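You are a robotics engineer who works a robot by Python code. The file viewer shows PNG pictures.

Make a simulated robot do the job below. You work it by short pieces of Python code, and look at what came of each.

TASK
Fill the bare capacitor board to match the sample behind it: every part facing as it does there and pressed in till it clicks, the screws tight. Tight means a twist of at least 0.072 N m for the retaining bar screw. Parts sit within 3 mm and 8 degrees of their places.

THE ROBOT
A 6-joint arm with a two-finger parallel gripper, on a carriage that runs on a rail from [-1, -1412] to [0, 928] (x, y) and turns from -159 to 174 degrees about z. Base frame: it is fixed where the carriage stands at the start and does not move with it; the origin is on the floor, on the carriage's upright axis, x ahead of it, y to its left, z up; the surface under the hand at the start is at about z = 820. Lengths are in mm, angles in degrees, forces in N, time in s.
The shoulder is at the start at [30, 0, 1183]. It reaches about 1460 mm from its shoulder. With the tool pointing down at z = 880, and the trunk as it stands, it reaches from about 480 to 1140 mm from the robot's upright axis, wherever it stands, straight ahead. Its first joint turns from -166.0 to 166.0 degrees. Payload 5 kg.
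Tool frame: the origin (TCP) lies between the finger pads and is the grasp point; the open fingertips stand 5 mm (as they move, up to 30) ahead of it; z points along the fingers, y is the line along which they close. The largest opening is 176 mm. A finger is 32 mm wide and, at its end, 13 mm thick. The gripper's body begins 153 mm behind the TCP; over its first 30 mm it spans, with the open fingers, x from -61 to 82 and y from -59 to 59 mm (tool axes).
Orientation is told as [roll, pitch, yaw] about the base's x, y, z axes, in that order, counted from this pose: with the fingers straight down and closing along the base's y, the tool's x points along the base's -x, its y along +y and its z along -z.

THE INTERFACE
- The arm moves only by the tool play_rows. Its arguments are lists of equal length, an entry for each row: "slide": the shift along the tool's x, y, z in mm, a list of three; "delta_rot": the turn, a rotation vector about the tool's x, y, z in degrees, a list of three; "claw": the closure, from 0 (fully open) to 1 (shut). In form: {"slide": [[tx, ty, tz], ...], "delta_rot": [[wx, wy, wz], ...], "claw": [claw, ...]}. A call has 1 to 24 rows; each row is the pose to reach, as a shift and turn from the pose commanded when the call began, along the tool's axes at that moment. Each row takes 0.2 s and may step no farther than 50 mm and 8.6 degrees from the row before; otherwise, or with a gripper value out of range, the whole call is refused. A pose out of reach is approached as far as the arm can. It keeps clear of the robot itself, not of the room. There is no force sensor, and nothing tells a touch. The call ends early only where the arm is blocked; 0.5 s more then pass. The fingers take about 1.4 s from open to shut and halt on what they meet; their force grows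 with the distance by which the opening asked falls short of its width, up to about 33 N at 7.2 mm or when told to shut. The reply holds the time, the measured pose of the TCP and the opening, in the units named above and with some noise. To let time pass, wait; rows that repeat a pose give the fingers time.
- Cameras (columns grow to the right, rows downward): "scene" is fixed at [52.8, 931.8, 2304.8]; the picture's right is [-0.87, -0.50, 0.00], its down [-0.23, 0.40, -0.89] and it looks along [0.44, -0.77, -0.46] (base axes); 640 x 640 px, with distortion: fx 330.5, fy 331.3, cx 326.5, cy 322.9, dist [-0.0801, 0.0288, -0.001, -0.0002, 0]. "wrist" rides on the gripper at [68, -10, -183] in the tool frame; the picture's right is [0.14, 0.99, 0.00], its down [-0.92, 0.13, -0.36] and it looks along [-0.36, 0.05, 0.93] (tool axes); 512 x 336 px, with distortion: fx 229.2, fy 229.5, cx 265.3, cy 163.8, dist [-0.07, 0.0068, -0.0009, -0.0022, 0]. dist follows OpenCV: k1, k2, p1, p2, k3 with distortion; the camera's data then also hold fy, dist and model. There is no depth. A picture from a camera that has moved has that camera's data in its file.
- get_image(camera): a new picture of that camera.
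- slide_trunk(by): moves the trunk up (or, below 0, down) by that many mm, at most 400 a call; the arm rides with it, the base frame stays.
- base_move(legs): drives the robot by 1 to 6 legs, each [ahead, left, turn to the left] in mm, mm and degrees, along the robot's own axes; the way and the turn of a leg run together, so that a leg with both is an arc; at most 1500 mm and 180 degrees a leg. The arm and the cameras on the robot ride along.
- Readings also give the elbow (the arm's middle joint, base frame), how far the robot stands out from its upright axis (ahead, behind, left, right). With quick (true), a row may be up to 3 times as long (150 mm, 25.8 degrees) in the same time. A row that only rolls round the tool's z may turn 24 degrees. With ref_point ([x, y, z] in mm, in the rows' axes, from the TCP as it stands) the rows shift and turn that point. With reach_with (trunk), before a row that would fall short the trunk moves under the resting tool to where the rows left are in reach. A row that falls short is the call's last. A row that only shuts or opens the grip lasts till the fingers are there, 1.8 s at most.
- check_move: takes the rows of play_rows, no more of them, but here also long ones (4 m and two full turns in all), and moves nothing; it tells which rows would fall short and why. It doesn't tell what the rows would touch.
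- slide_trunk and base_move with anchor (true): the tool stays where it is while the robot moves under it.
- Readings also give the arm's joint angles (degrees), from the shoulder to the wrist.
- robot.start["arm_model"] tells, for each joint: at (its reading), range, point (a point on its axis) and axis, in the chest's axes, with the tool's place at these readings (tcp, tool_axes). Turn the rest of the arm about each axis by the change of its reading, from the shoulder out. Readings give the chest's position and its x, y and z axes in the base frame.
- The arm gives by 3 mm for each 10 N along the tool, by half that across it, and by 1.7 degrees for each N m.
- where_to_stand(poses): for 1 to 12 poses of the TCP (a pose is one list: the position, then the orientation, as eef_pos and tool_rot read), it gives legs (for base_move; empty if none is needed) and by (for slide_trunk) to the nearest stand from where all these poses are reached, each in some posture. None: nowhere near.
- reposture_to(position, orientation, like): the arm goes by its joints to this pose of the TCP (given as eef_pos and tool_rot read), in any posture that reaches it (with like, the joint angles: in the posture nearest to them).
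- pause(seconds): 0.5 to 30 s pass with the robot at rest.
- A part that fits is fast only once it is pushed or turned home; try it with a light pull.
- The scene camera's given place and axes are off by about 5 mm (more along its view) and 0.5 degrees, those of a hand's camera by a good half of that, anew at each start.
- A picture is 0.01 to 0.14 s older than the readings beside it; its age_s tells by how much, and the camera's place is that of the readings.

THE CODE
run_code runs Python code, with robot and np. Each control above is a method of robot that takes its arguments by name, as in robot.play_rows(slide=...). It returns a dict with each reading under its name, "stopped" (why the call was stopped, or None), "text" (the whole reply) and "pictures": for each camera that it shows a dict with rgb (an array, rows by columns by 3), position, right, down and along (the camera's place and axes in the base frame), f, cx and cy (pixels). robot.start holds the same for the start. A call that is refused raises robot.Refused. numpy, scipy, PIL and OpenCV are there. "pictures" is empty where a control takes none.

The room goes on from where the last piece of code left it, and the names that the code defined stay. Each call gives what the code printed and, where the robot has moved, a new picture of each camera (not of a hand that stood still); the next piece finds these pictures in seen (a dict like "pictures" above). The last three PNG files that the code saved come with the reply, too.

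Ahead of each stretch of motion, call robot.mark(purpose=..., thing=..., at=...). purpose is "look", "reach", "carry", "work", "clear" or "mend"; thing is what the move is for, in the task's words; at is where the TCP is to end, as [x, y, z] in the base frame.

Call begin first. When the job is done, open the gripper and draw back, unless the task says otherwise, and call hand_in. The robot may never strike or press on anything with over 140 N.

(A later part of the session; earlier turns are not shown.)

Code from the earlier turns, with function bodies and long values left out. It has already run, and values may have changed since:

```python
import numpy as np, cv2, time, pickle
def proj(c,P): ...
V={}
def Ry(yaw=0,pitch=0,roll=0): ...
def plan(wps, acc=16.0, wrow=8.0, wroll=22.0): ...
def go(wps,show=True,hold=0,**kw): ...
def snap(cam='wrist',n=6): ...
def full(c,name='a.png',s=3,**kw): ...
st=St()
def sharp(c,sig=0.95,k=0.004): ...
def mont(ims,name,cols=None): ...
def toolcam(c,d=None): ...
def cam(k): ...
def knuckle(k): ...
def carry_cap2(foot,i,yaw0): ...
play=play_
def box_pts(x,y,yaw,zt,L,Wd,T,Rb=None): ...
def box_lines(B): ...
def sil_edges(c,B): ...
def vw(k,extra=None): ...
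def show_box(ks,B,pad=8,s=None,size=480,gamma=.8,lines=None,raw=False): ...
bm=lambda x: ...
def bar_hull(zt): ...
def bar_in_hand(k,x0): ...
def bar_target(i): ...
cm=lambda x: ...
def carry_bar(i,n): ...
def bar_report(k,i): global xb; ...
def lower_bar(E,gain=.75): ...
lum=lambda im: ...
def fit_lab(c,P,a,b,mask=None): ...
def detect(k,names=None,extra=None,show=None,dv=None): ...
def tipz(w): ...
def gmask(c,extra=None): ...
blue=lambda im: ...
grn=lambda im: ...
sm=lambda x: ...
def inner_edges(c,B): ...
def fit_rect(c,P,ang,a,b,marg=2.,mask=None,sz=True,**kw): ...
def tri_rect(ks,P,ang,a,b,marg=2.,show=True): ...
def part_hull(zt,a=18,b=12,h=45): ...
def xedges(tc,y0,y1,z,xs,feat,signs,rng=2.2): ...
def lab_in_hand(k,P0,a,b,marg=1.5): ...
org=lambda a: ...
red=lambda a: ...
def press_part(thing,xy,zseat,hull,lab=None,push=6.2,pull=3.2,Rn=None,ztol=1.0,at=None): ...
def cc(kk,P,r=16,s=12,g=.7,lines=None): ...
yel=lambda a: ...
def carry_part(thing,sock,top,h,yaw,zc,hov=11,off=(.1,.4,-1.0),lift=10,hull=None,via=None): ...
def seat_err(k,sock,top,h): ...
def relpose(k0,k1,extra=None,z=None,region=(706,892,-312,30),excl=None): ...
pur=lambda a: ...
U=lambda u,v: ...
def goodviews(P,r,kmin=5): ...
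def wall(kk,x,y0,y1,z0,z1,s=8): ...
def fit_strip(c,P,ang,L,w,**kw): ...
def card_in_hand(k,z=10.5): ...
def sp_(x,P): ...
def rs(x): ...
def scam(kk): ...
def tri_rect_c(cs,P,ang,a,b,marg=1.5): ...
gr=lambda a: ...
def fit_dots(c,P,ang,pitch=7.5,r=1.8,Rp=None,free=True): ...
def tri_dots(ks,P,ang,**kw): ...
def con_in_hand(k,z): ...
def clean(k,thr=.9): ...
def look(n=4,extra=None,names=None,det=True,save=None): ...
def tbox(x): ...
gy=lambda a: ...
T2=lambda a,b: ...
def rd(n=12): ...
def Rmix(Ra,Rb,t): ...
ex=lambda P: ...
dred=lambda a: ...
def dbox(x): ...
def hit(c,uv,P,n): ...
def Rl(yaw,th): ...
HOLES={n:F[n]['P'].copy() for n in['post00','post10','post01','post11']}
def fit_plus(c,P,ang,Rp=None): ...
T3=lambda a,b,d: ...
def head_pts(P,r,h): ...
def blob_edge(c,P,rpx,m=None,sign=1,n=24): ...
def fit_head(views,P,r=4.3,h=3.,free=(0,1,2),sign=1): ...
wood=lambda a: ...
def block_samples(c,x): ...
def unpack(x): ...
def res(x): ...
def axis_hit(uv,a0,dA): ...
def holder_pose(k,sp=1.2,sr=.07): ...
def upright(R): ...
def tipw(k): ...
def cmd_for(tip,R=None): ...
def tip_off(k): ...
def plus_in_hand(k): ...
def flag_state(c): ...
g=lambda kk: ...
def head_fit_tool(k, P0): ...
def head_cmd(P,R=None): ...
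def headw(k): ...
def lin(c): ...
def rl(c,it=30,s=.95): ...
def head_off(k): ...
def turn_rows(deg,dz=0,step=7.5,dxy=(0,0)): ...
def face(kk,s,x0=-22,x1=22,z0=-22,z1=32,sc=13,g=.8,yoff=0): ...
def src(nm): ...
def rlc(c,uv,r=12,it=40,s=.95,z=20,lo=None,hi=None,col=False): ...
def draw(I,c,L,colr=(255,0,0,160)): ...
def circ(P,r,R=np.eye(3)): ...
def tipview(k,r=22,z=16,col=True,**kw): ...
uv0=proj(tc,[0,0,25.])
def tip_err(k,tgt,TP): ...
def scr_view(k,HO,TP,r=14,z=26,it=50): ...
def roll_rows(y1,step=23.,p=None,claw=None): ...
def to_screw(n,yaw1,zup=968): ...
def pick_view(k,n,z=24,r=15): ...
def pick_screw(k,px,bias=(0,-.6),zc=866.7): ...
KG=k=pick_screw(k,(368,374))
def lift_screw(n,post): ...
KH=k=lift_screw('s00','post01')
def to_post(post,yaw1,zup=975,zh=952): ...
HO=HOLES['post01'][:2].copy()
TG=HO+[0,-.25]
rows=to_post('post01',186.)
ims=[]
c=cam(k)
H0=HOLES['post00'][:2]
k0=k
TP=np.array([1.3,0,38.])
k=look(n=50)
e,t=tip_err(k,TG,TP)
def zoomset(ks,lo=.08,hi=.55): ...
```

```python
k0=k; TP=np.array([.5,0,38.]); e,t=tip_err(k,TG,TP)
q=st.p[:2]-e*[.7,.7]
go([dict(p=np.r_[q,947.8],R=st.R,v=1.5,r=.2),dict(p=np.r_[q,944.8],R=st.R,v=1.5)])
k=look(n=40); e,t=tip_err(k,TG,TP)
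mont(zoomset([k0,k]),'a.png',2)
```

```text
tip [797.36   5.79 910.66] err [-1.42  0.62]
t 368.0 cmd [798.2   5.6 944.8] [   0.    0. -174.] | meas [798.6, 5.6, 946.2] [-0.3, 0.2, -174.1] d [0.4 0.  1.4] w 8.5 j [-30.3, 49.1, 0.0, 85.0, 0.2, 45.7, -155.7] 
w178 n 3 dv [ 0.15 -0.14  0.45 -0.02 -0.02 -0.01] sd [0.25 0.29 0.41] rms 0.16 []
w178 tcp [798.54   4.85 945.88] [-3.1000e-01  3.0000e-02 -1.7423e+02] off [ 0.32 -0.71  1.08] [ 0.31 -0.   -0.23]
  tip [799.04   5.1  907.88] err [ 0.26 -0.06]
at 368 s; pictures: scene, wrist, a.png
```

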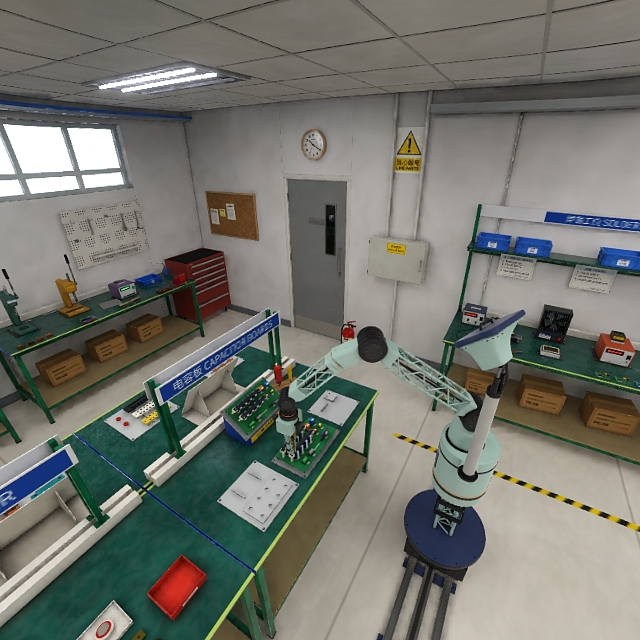

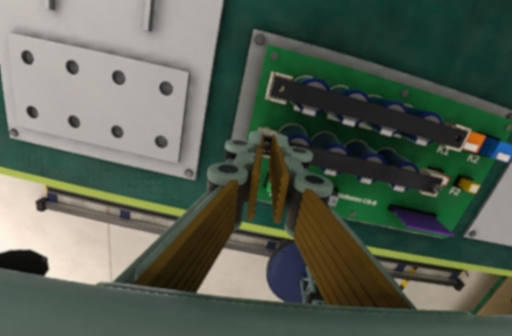

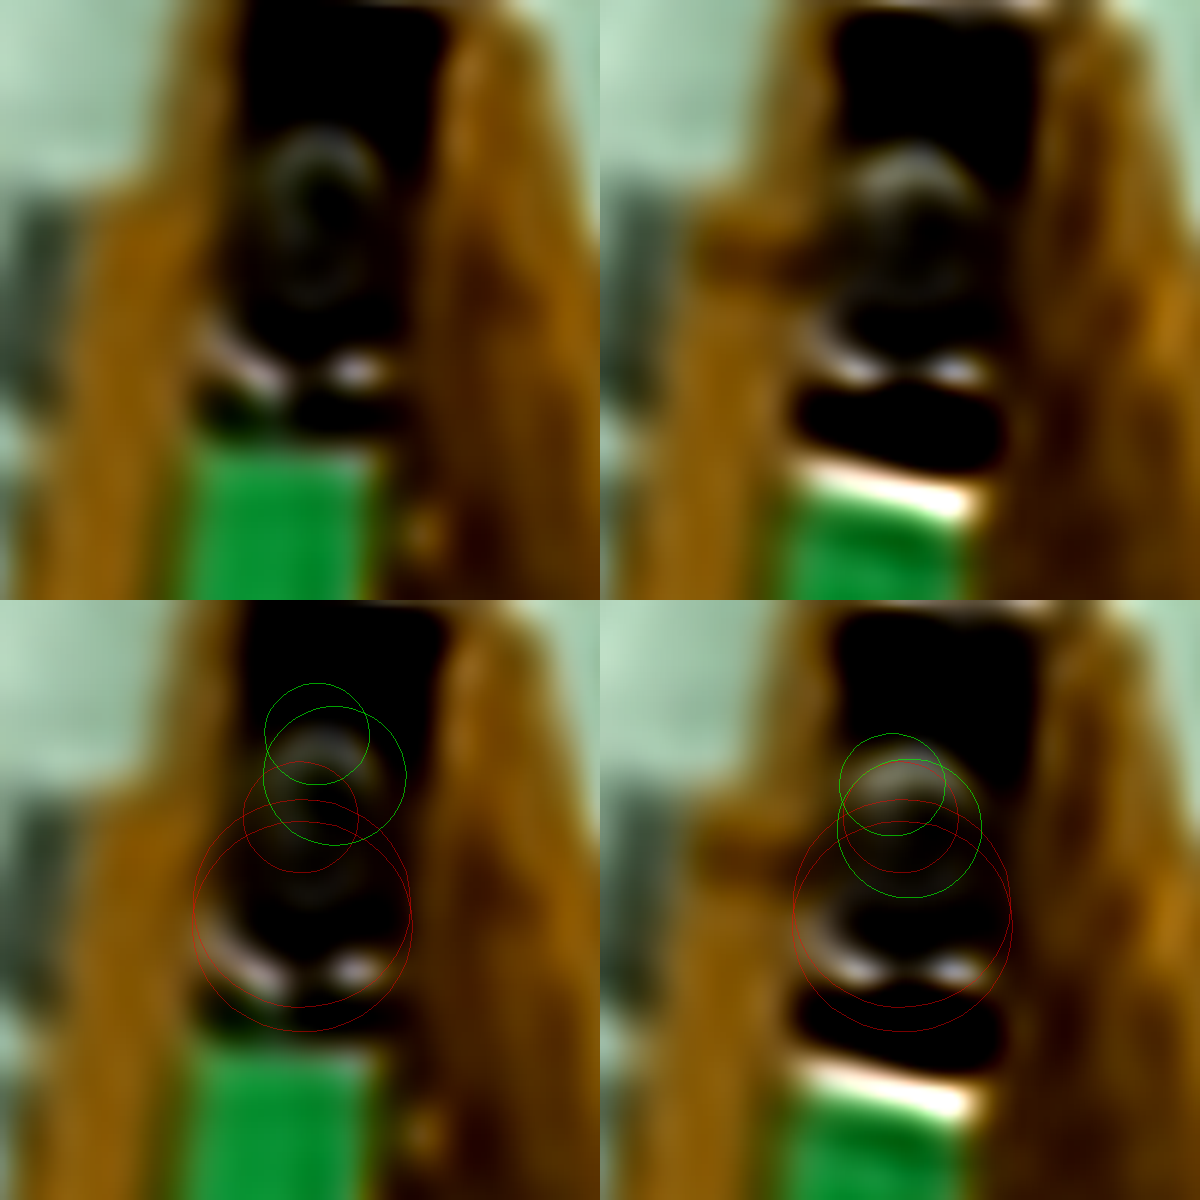

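```python
k0=k; TP=np.array([1.4,.2,38.]); e,t=tip_err(k,TG,TP)
q=st.p[:2]+[-.8,0]
play([(np.r_[st.p[:2]+[-.3,0],947.2],st.R.copy(),1.),(np.r_[q,947.4],st.R.copy(),1.),(np.r_[q,946.2],st.R.copy(),1.),(np.r_[q,944.8],st.R.copy(),1.),(np.r_[q,943.4],st.R.copy(),1.)])
k=look(n=40); e,t=tip_err(k,TG,TP)
mont(zoomset([k0,k]),'a.png',2)
```

```text
tip [799.95   5.   907.88] err [ 1.18 -0.17]
t 369.0 cmd [797.4   5.6 943.4] [   0.    0. -174.] | meas [798.5, 5.5, 946.1] [-0.3, 0.2, -174.1] d [ 1.1 -0.1  2.7] w 8.5 j [-30.3, 49.1, 0.0, 85.0, 0.2, 45.7, -155.7] 
w179 n 3 dv [ 0.2  -0.1   0.63 -0.03 -0.02 -0.02] sd [0.26 0.3  0.41] rms 0.16 []
w179 tcp [798.52   4.85 945.91] [-3.1000e-01  8.0000e-02 -1.7424e+02] off [ 1.1  -0.71  2.51] [ 0.31 -0.04 -0.24]
  tip [799.96   5.   907.91] err [ 1.19 -0.17]
at 369 s; pictures: scene, wrist, a.png
```

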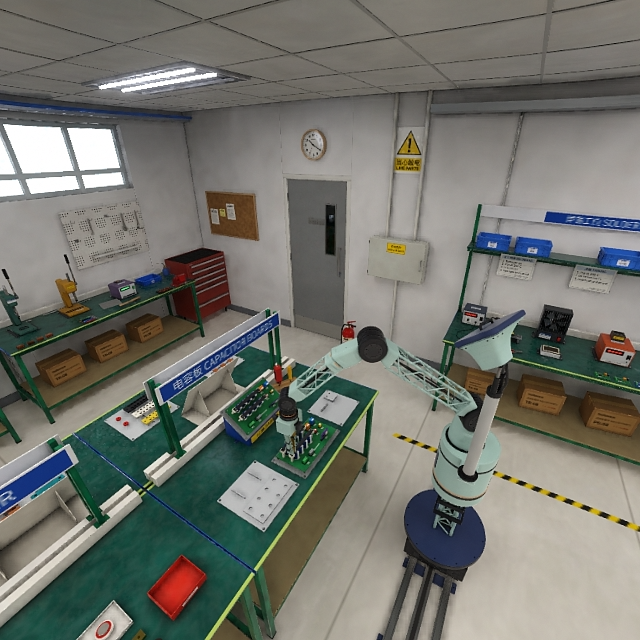

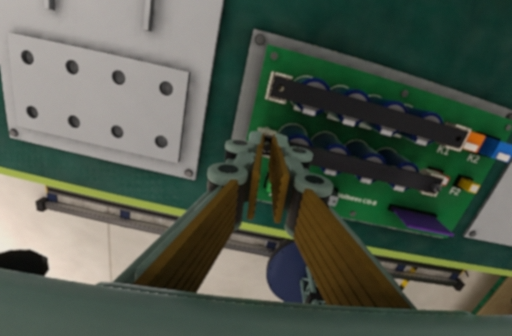

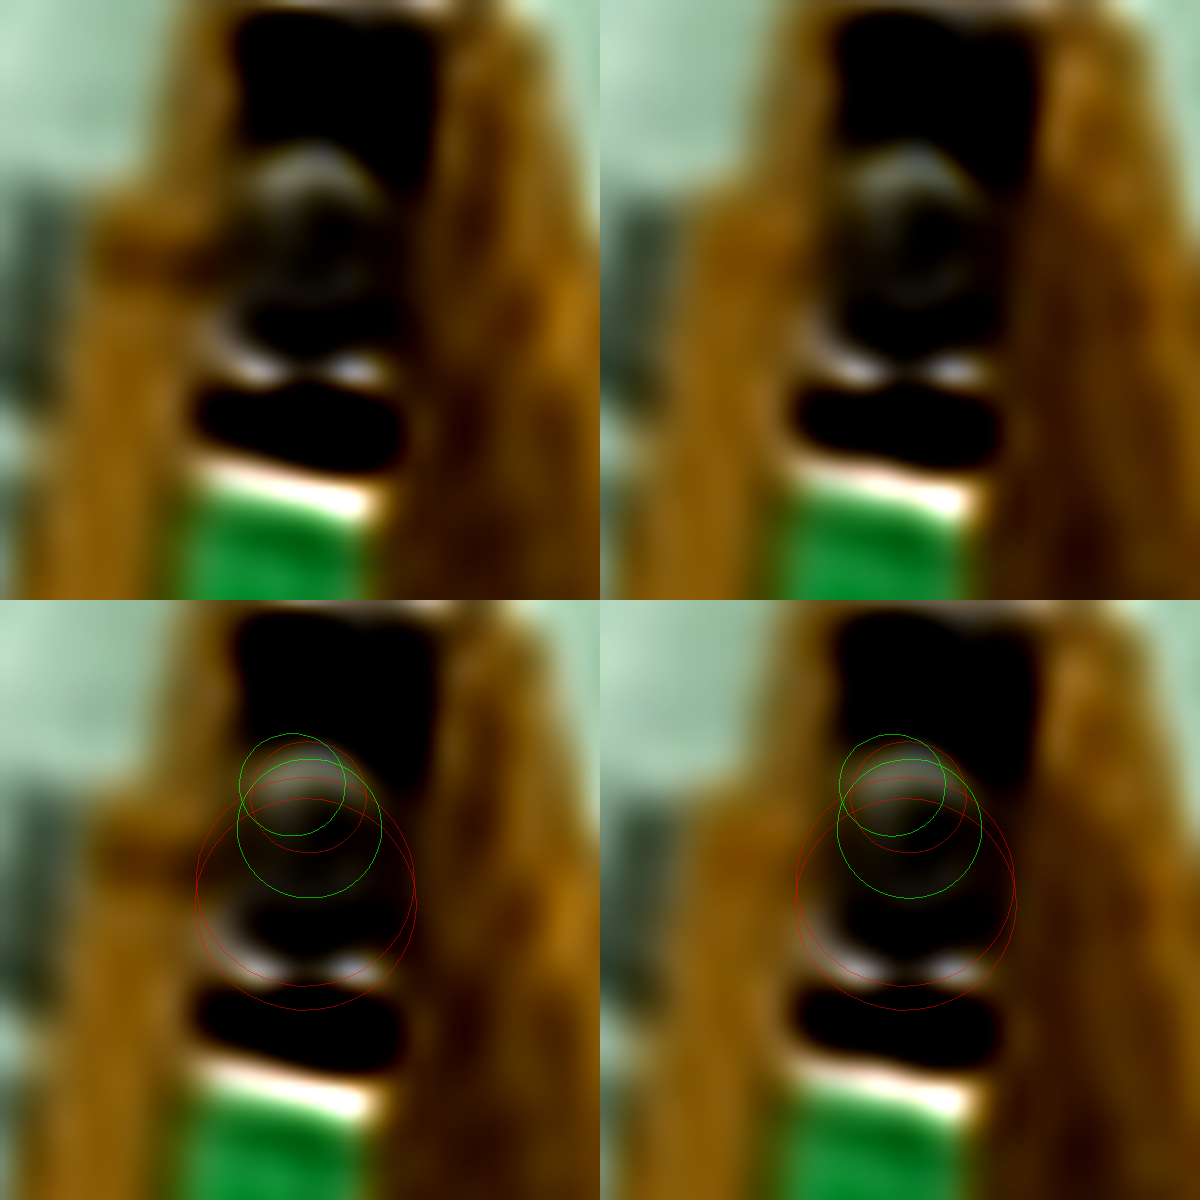

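```python
k0=k; q=np.array([797.3,5.7])
play([(np.r_[q,947.5],st.R.copy(),1.),(np.r_[q,950.4],st.R.copy(),1.),(np.r_[q,950.4],st.R.copy(),1.)])
k=look(n=40); e,t=tip_err(k,TG,TP)
mont(zoomset([k0,k]),'a.png',2)
```

```text
t 370.1 cmd [797.3   5.7 950.4] [   0.    0. -174.] | meas [798.9, 5.0, 950.1] [-0.4, 0.3, -174.1] d [ 1.6 -0.7 -0.3] w 8.5 j [-30.2, 48.8, 0.0, 85.1, 0.2, 45.8, -155.8] 
w180 n 4 dv [-0.16 -1.11  0.67 -0.06 -0.01  0.02] sd [0.25 0.29 0.39] rms 0.17 []
w180 tcp [798.47   4.15 949.92] [-3.0000e-01  1.6000e-01 -1.7427e+02] off [ 1.17 -1.55 -0.48] [ 0.32 -0.13 -0.27]
  tip [799.97   4.3  911.92] err [ 1.19 -0.87]
at 370 s; pictures: scene, wrist, a.png
```

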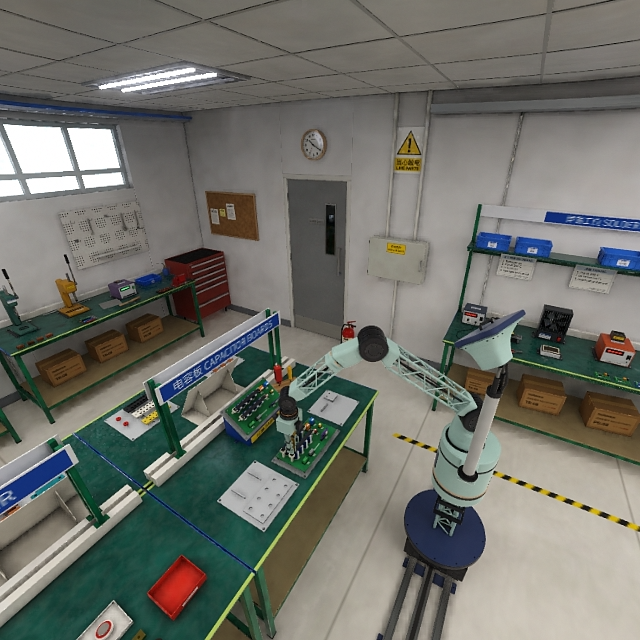

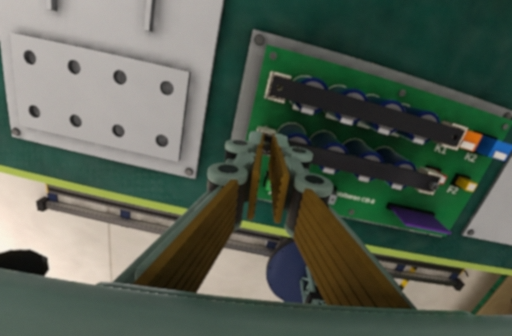

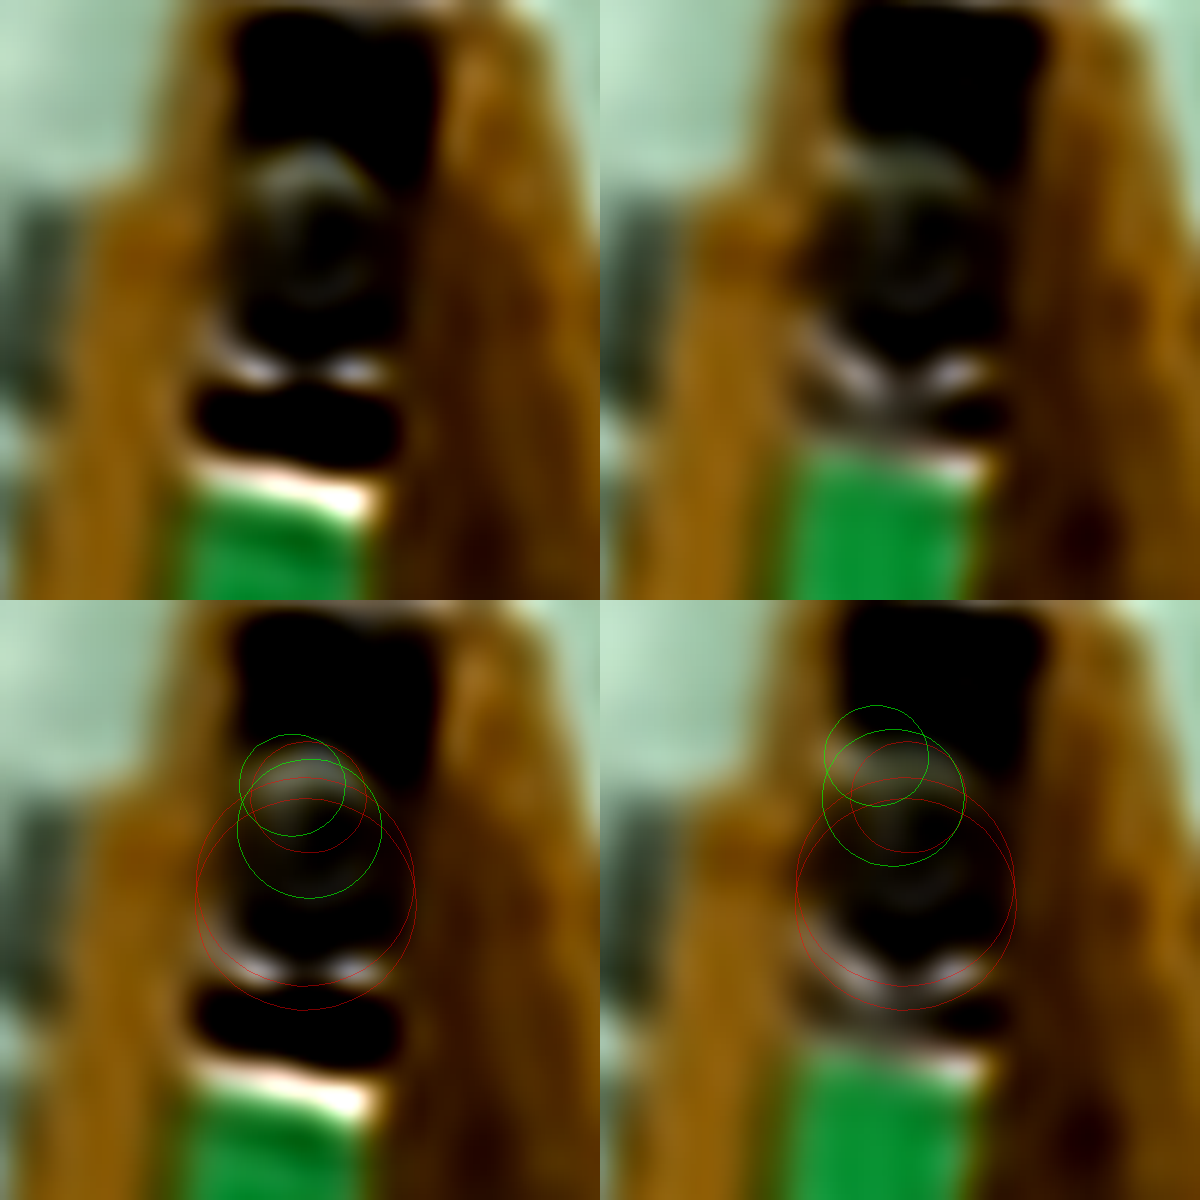

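```python
k0=k; TP=np.array([1.4,.35,38.]); q=np.array([796.8,5.85])
play([(np.r_[q,949.2],st.R.copy(),1.),(np.r_[q,947.3],st.R.copy(),1.)])
k=look(n=30); e,t=tip_err(k,TG,TP)
mont(zoomset([k0,k]),'a.png',2)
```

```text
t 370.7 cmd [796.8   5.8 947.3] [   0.    0. -174.] | meas [798.8, 4.7, 946.3] [-0.3, 0.2, -174.1] d [ 2.  -1.1 -1. ] w 8.5 j [-30.3, 49.0, 0.0, 85.1, 0.2, 45.7, -155.7] 
w181 n 3 dv [ 0.55  0.53  0.35  0.   -0.03  0.03] sd [0.25 0.32 0.42] rms 0.23 []
w181 tcp [797.81   5.24 945.99] [-2.2000e-01  6.0000e-02 -1.7424e+02] off [ 1.01 -0.61 -1.31] [ 0.22 -0.03 -0.24]
  tip [799.26   5.18 907.99] err [0.48 0.01]
at 371 s; pictures: scene, wrist, a.png
```

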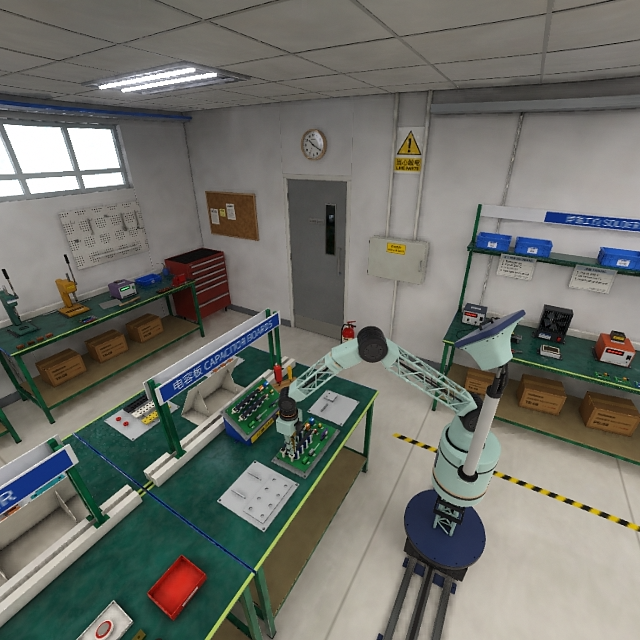

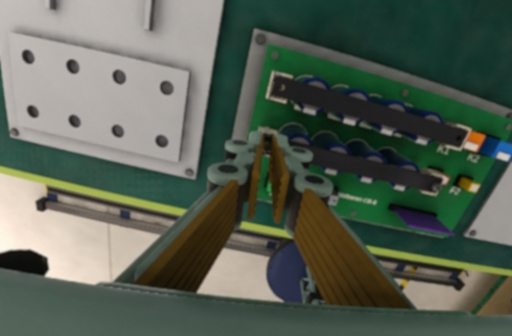

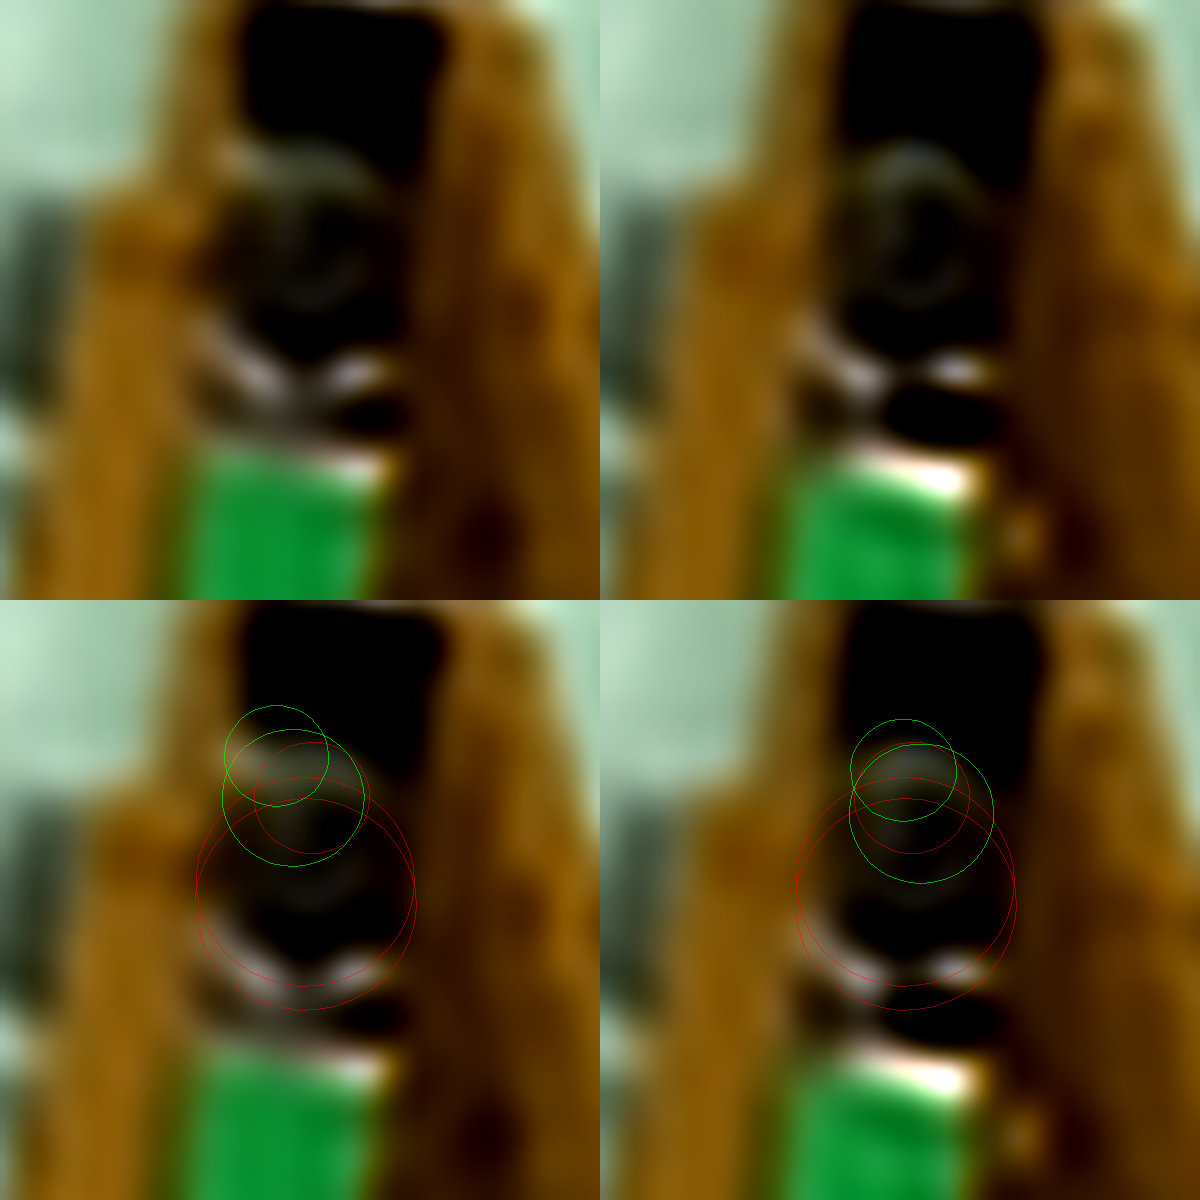

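```python
k0=k; q=np.array([796.3,5.7])
play([(np.r_[q,946.6],st.R.copy(),1.),(np.r_[q,944.8],st.R.copy(),1.),(np.r_[q,942.8],st.R.copy(),1.)])
k=look(n=30); e,t=tip_err(k,TG,TP)
mont(zoomset([k0,k]),'a.png',2)
```

```text
t 371.7 cmd [796.3   5.7 942.8] [   0.    0. -174.] | meas [798.3, 5.1, 944.0] [-0.2, 0.0, -174.1] d [ 2.  -0.6  1.2] w 8.5 j [-30.3, 49.2, 0.0, 85.1, 0.3, 45.5, -155.7] 
w182 n 3 dv [-0.69  0.12  0.18 -0.01  0.01 -0.01] sd [0.25 0.29 0.4 ] rms 0.11 []
w182 tcp [797.67   5.24 942.6 ] [-2.5000e-01  2.0000e-02 -1.7429e+02] off [ 1.37 -0.46 -0.2 ] [ 0.25  0.   -0.29]
  tip [799.1   5.2 904.6] err [0.32 0.03]
at 372 s; pictures: scene, wrist, a.png
```

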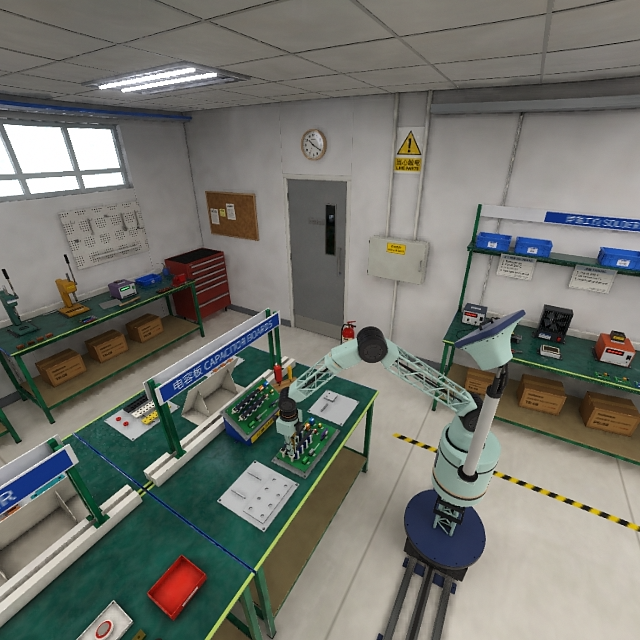

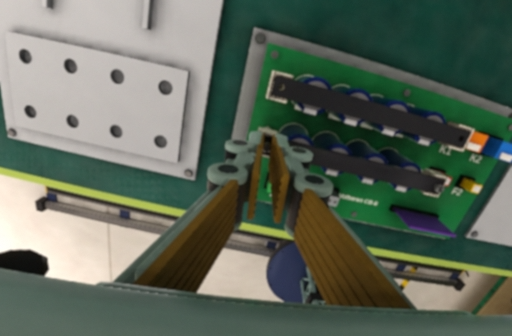

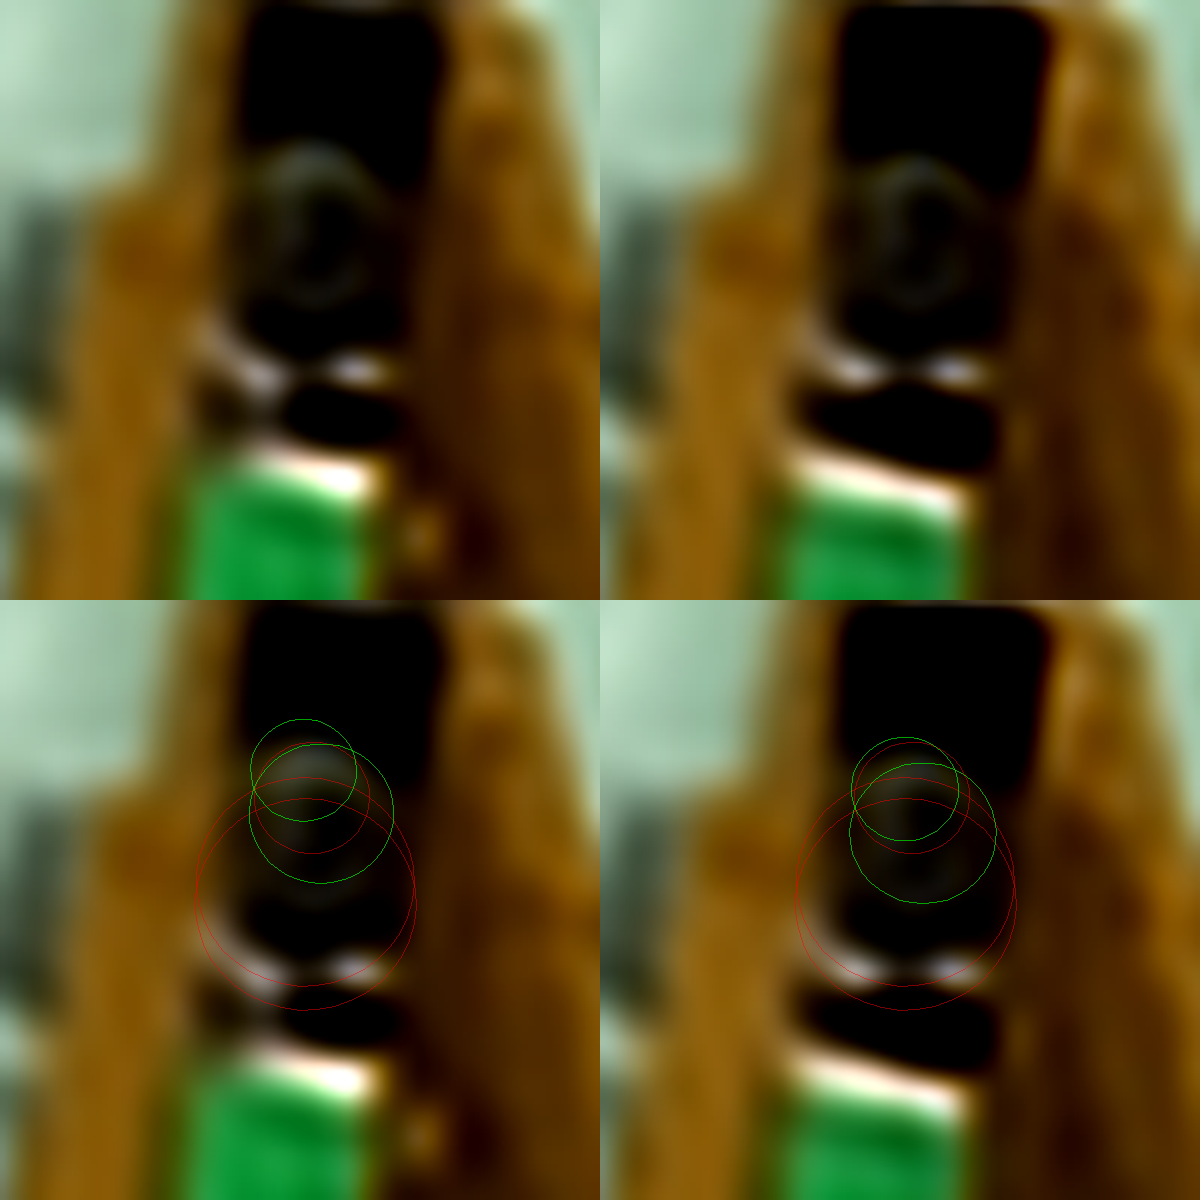

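```python
k0=k; q=np.array([796.6,5.8])
play([(np.r_[q,941.4],st.R.copy(),1.),(np.r_[q,939.8],st.R.copy(),1.),(np.r_[q,938.3],st.R.copy(),1.)])
k=look(n=30); e,t=tip_err(k,TG,TP)
mont(zoomset([k0,k]),'a.png',2)
```

```text
t 372.6 cmd [796.6   5.8 938.3] [   0.    0. -174.] | meas [798.3, 4.4, 938.6] [-0.2, -0.1, -174.1] d [ 1.7 -1.4  0.3] w 8.6 j [-30.3, 49.5, 0.0, 85.1, 0.3, 45.3, -155.7] 
w183 n 4 dv [ 0.74  0.33 -0.49  0.06 -0.03 -0.04] sd [0.25 0.29 0.39] rms 0.25 []
w183 tcp [797.01   5.1  938.36] [  -0.22   -0.19 -174.23] off [ 0.41 -0.7   0.06] [ 0.2   0.21 -0.23]
  tip [798.3    5.02 900.35] err [-0.48 -0.14]
at 373 s; pictures: scene, wrist, a.png
```

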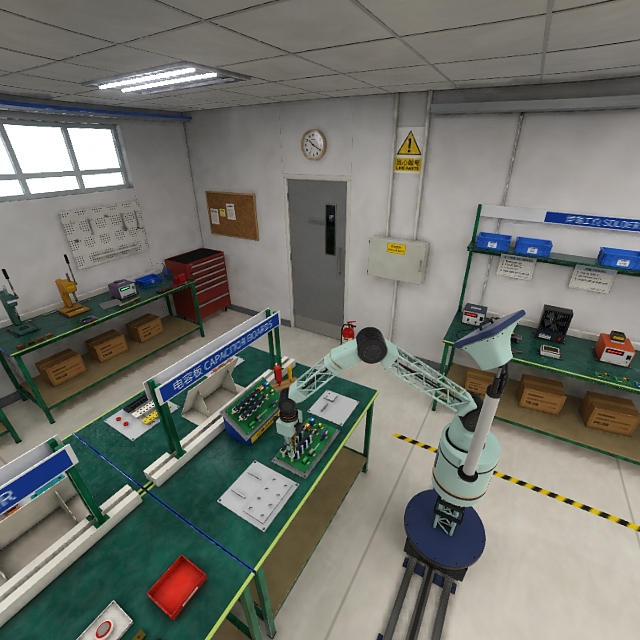

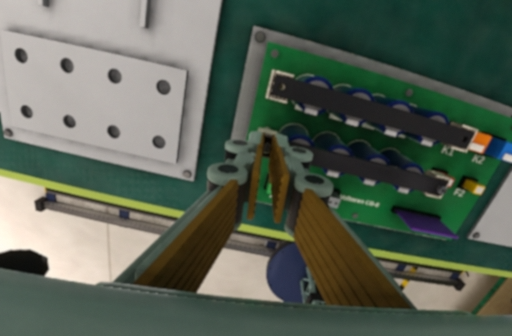

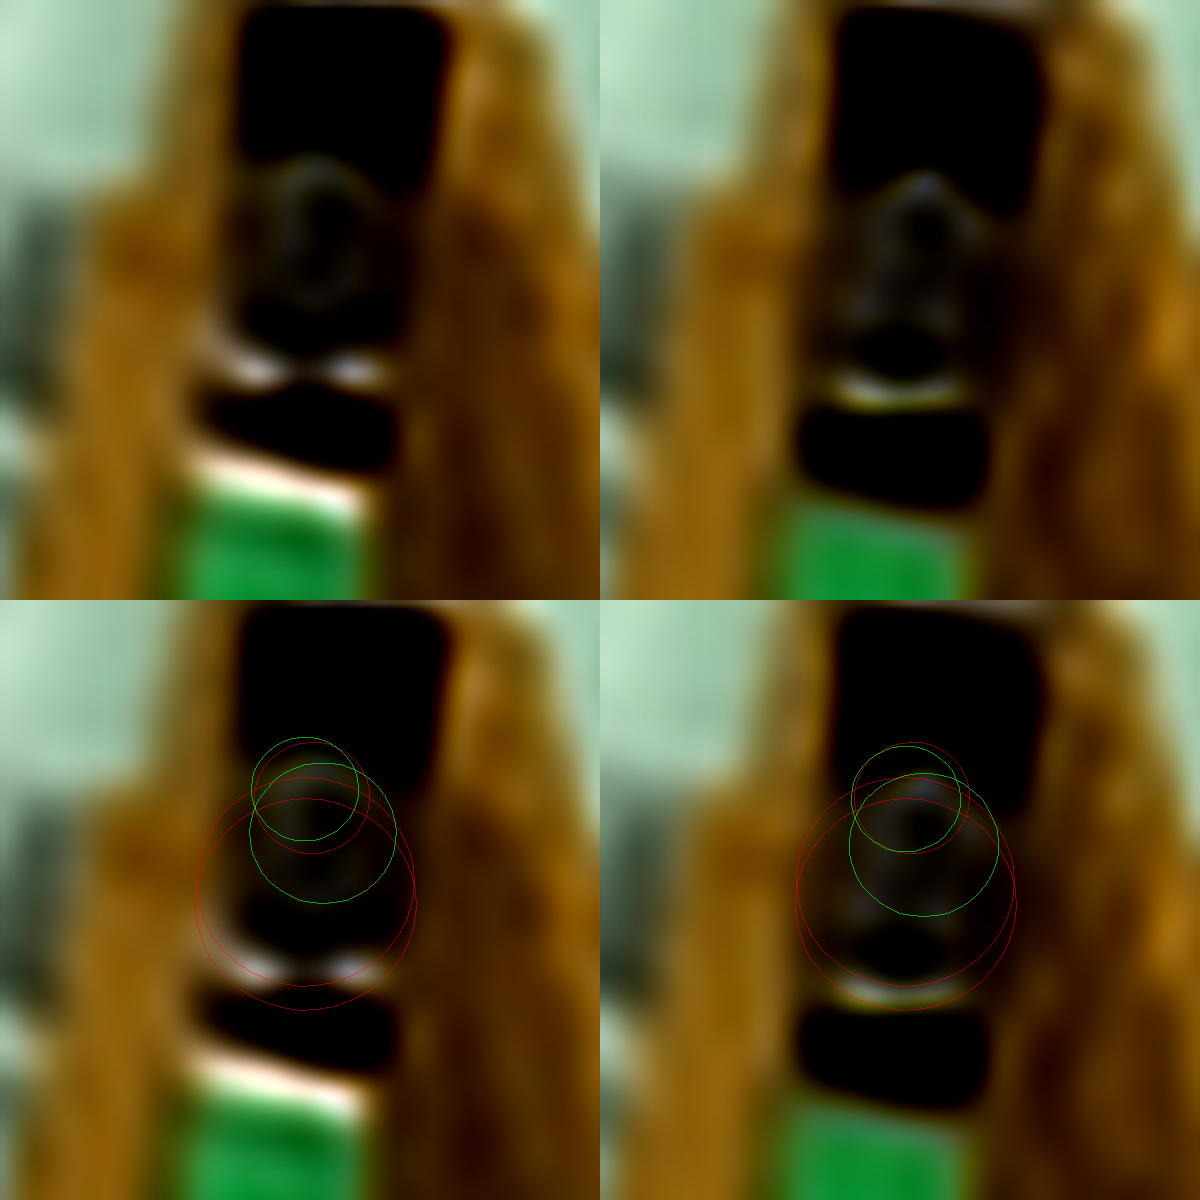

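```python
robot.mark(purpose='work',thing='retaining bar screw',at=[798.8,5.4,937.5])
def stroke_rows(y1,axis,ecc=0.,z0=None,z1=None,step=23.,claw=1.):
    n=int(np.ceil(abs(y1-st.yaw)/step)); z0=st.p[2] if z0 is None else z0; z1=z0 if z1 is None else z1; rows=[]
    for i in range(1,n+1):
        R=Ry(st.yaw+(y1-st.yaw)*i/n); rows.append((np.r_[np.array(axis)-ecc*R[:2,0],z0+(z1-z0)*i/n],R,claw))
    return rows
AX=HO+[-.4,.5]
rows=stroke_rows(-136.,AX,ecc=1.3,z1=937.8); print(len(rows))
play(rows,quick=True); st.yaw=-136.
k=look(n=30); mont(zoomset([k]),'a.png',2)
```

```text
14
t 376.6 cmd [797.4   5.  937.8] [   0.    0. -136.] | meas [797.7, 4.1, 938.4] [-0.2, -0.1, -136.3] d [ 0.3 -0.9  0.6] w 8.6 j [-30.3, 49.7, 0.0, 85.0, 0.2, 45.5, 166.4] 
w184 n 3 dv [-0.72 -0.22  0.1  -0.03  0.01  0.04] sd [0.3  0.34 0.46] rms 0.19 []
w184 tcp [797.72   4.26 938.17] [-2.5000e-01 -1.2000e-01 -1.3638e+02] off [ 0.28 -0.76  0.37] [ 0.09  0.26 -0.38]
at 377 s; pictures: scene, wrist, a.png
```

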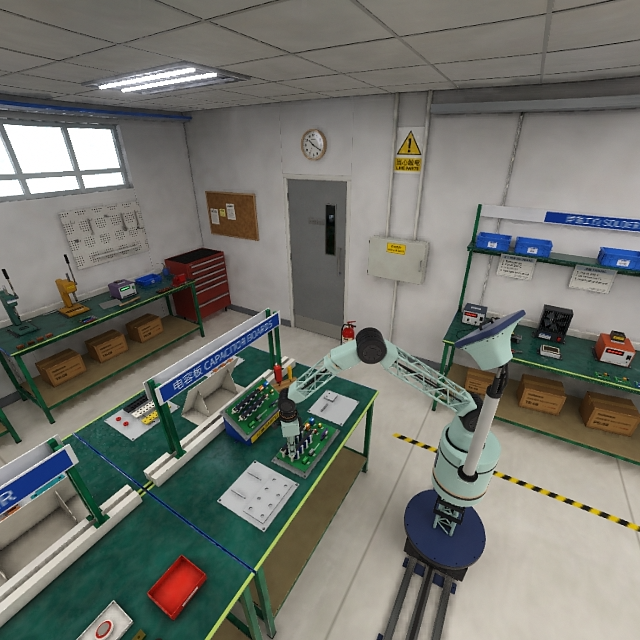

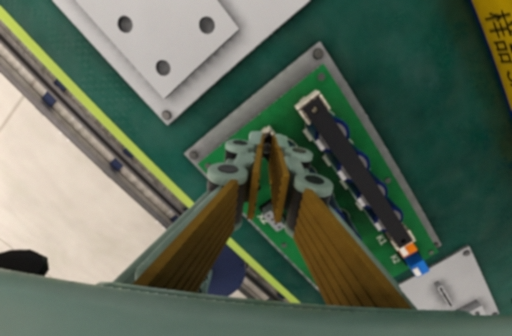

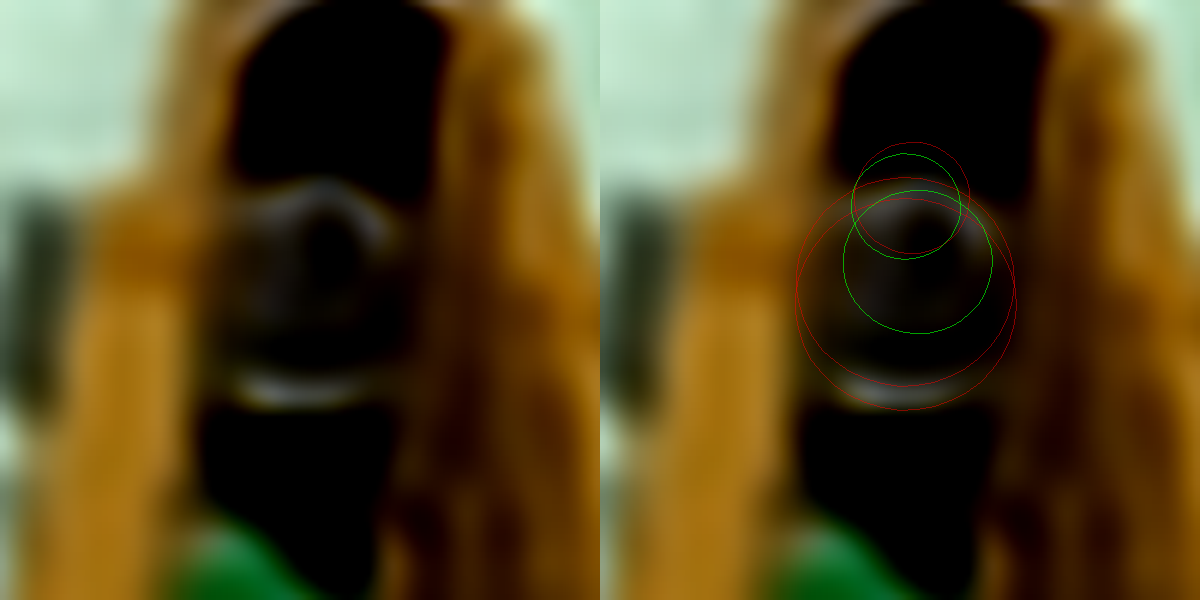

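```python
CO=.915
def wind_back(y1,axis,z):
    rows=[(st.p.copy(),st.R.copy(),CO)]
    n=int(np.ceil(abs(y1-st.yaw)/23.9)); p0=st.p.copy(); p1=np.r_[axis,z]
    for i in range(1,n+1): rows.append((p0+(p1-p0)*min(1,i/3),Ry(st.yaw+(y1-st.yaw)*i/n),CO))
    r=play(rows,quick=True); st.yaw=y1; return r
def stroke(y1,axis,z0,z1):
    rows=[(st.p.copy(),st.R.copy(),1.)]+stroke_rows(y1,axis,z0=z0,z1=z1,step=23.9)
    r=play(rows,quick=True); st.yaw=y1; return r
def head_img(k,HO,zu=914.4,r=14,z=20,lo=.06,hi=.6):
    c=cam(k); I=rlc(c,proj(c,np.r_[HO,912]),r=r,z=z,col=True,it=60,lo=lo,hi=hi); I1=I.copy(); I1.org=I.org
    draw(I1,c,[circ(np.r_[HO,zu],4.3),circ(np.r_[HO,zu+2.8],4.3)],(255,0,0,140)); return [I,I1]
AX=np.array([798.45,6.1]); YA,YB=196.,-137.
wind_back(YA,AX,937.0)
k=look(n=40); KS=[k]; mont(head_img(k,HO),'a.png')
```

```text
t 381.3 cmd [798.4   6.1 937. ] [   0.    0. -164.] | meas [800.4, 6.9, 937.5] [-0.2, 0.1, -163.8] d [1.9 0.8 0.5] w 14.2 j [-30.3, 49.7, 0.0, 84.8, 0.1, 45.3, -166.0] 
w185 n 5 dv [-0.39 -0.34  0.28 -0.01  0.01 -0.04] sd [0.24 0.29 0.38] rms 0.11 []
w185 tcp [799.92   6.69 937.63] [  -0.2     0.17 -163.89] off [1.47 0.59 0.63] [ 0.24 -0.11  0.11]
at 381 s; pictures: scene, wrist, a.png
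```

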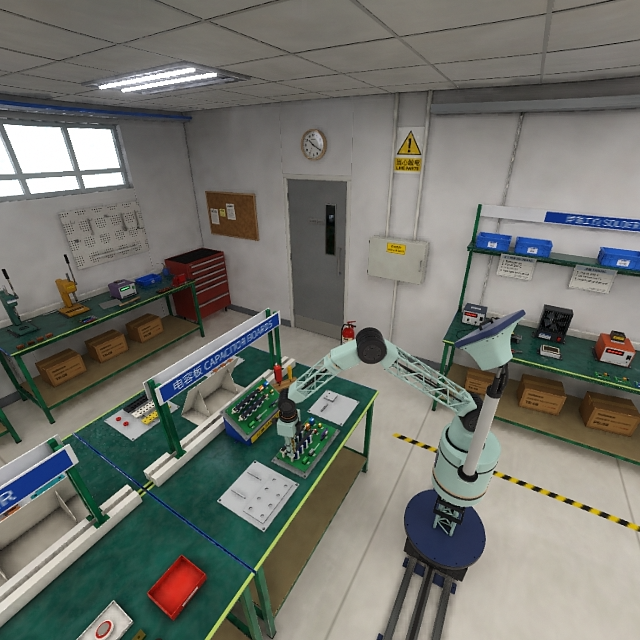

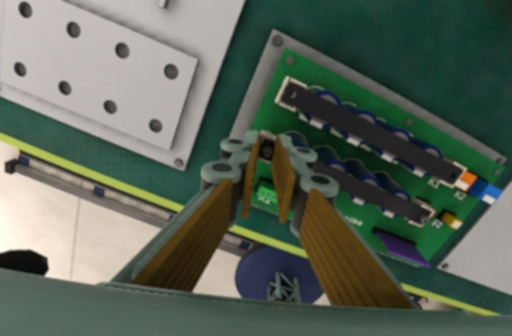

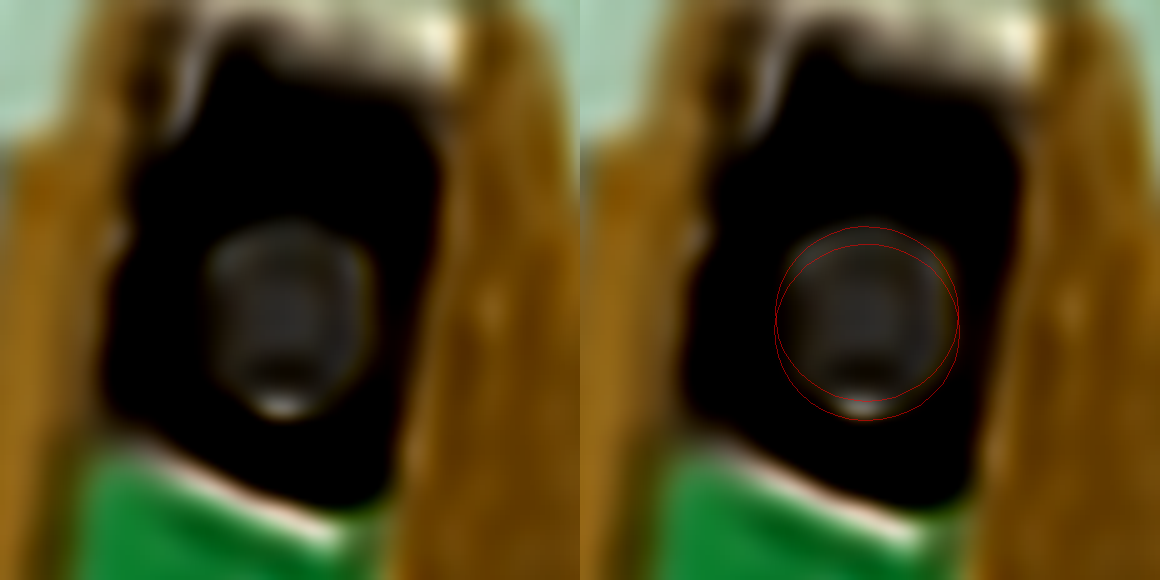

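```python
AX=np.array([798.1,5.5])
for i in range(2):
    stroke(YB,AX,937.0,936.4); wind_back(YA,AX,936.6)
    k=look(n=40); KS.append(k)
ims=[head_img(kk,HO) for kk in KS]; mont([a for a,b in ims]+[b for a,b in ims],'a.png',len(KS))
```

```text
t 386.4 cmd [798.1   5.5 936.4] [   0.    0. -137.] | meas [798.5, 6.8, 936.7] [-0.3, 0.3, -136.9] d [0.4 1.3 0.3] w 8.7 j [-30.2, 49.6, 0.0, 85.1, 0.4, 44.9, 166.8] 
t 391.1 cmd [798.1   5.5 936.6] [   0.    0. -164.] | meas [798.7, 5.3, 937.8] [0.0, -0.2, -163.9] d [ 0.6 -0.2  1.2] w 14.8 j [-30.3, 49.7, 0.0, 84.9, 0.0, 45.5, -165.8] 
w186 n 5 dv [ 0.21 -0.55 -0.4   0.02  0.01  0.06] sd [0.24 0.29 0.38] rms 0.17 []
w186 tcp [798.58   5.99 937.61] [-7.0000e-02 -2.0000e-02 -1.6396e+02] off [0.48 0.49 1.01] [0.06 0.03 0.04]
t 395.9 cmd [798.1   5.5 936.4] [   0.    0. -137.] | meas [798.9, 5.2, 936.6] [-0.3, 0.3, -137.6] d [ 0.8 -0.3  0.2] w 8.6 j [-30.1, 49.6, 0.0, 85.1, 0.7, 45.1, 167.2] 
t 400.6 cmd [798.1   5.5 936.6] [   0.    0. -164.] | meas [799.6, 5.4, 938.0] [0.2, -0.1, -164.1] d [ 1.5 -0.1  1.4] w 14.4 j [-30.4, 49.8, 0.0, 84.8, -0.3, 45.6, -165.4] 
w187 n 4 dv [ 1.15 -0.6   0.43 -0.03 -0.04  0.03] sd [0.24 0.29 0.4 ] rms 0.14 []
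w187 tcp [799.18   5.61 936.58] [ 2.3000e-01 -1.5000e-01 -1.6405e+02] off [ 1.08  0.11 -0.02] [-0.26  0.08 -0.05]
at 401 s; pictures: scene, wrist, a.png
```

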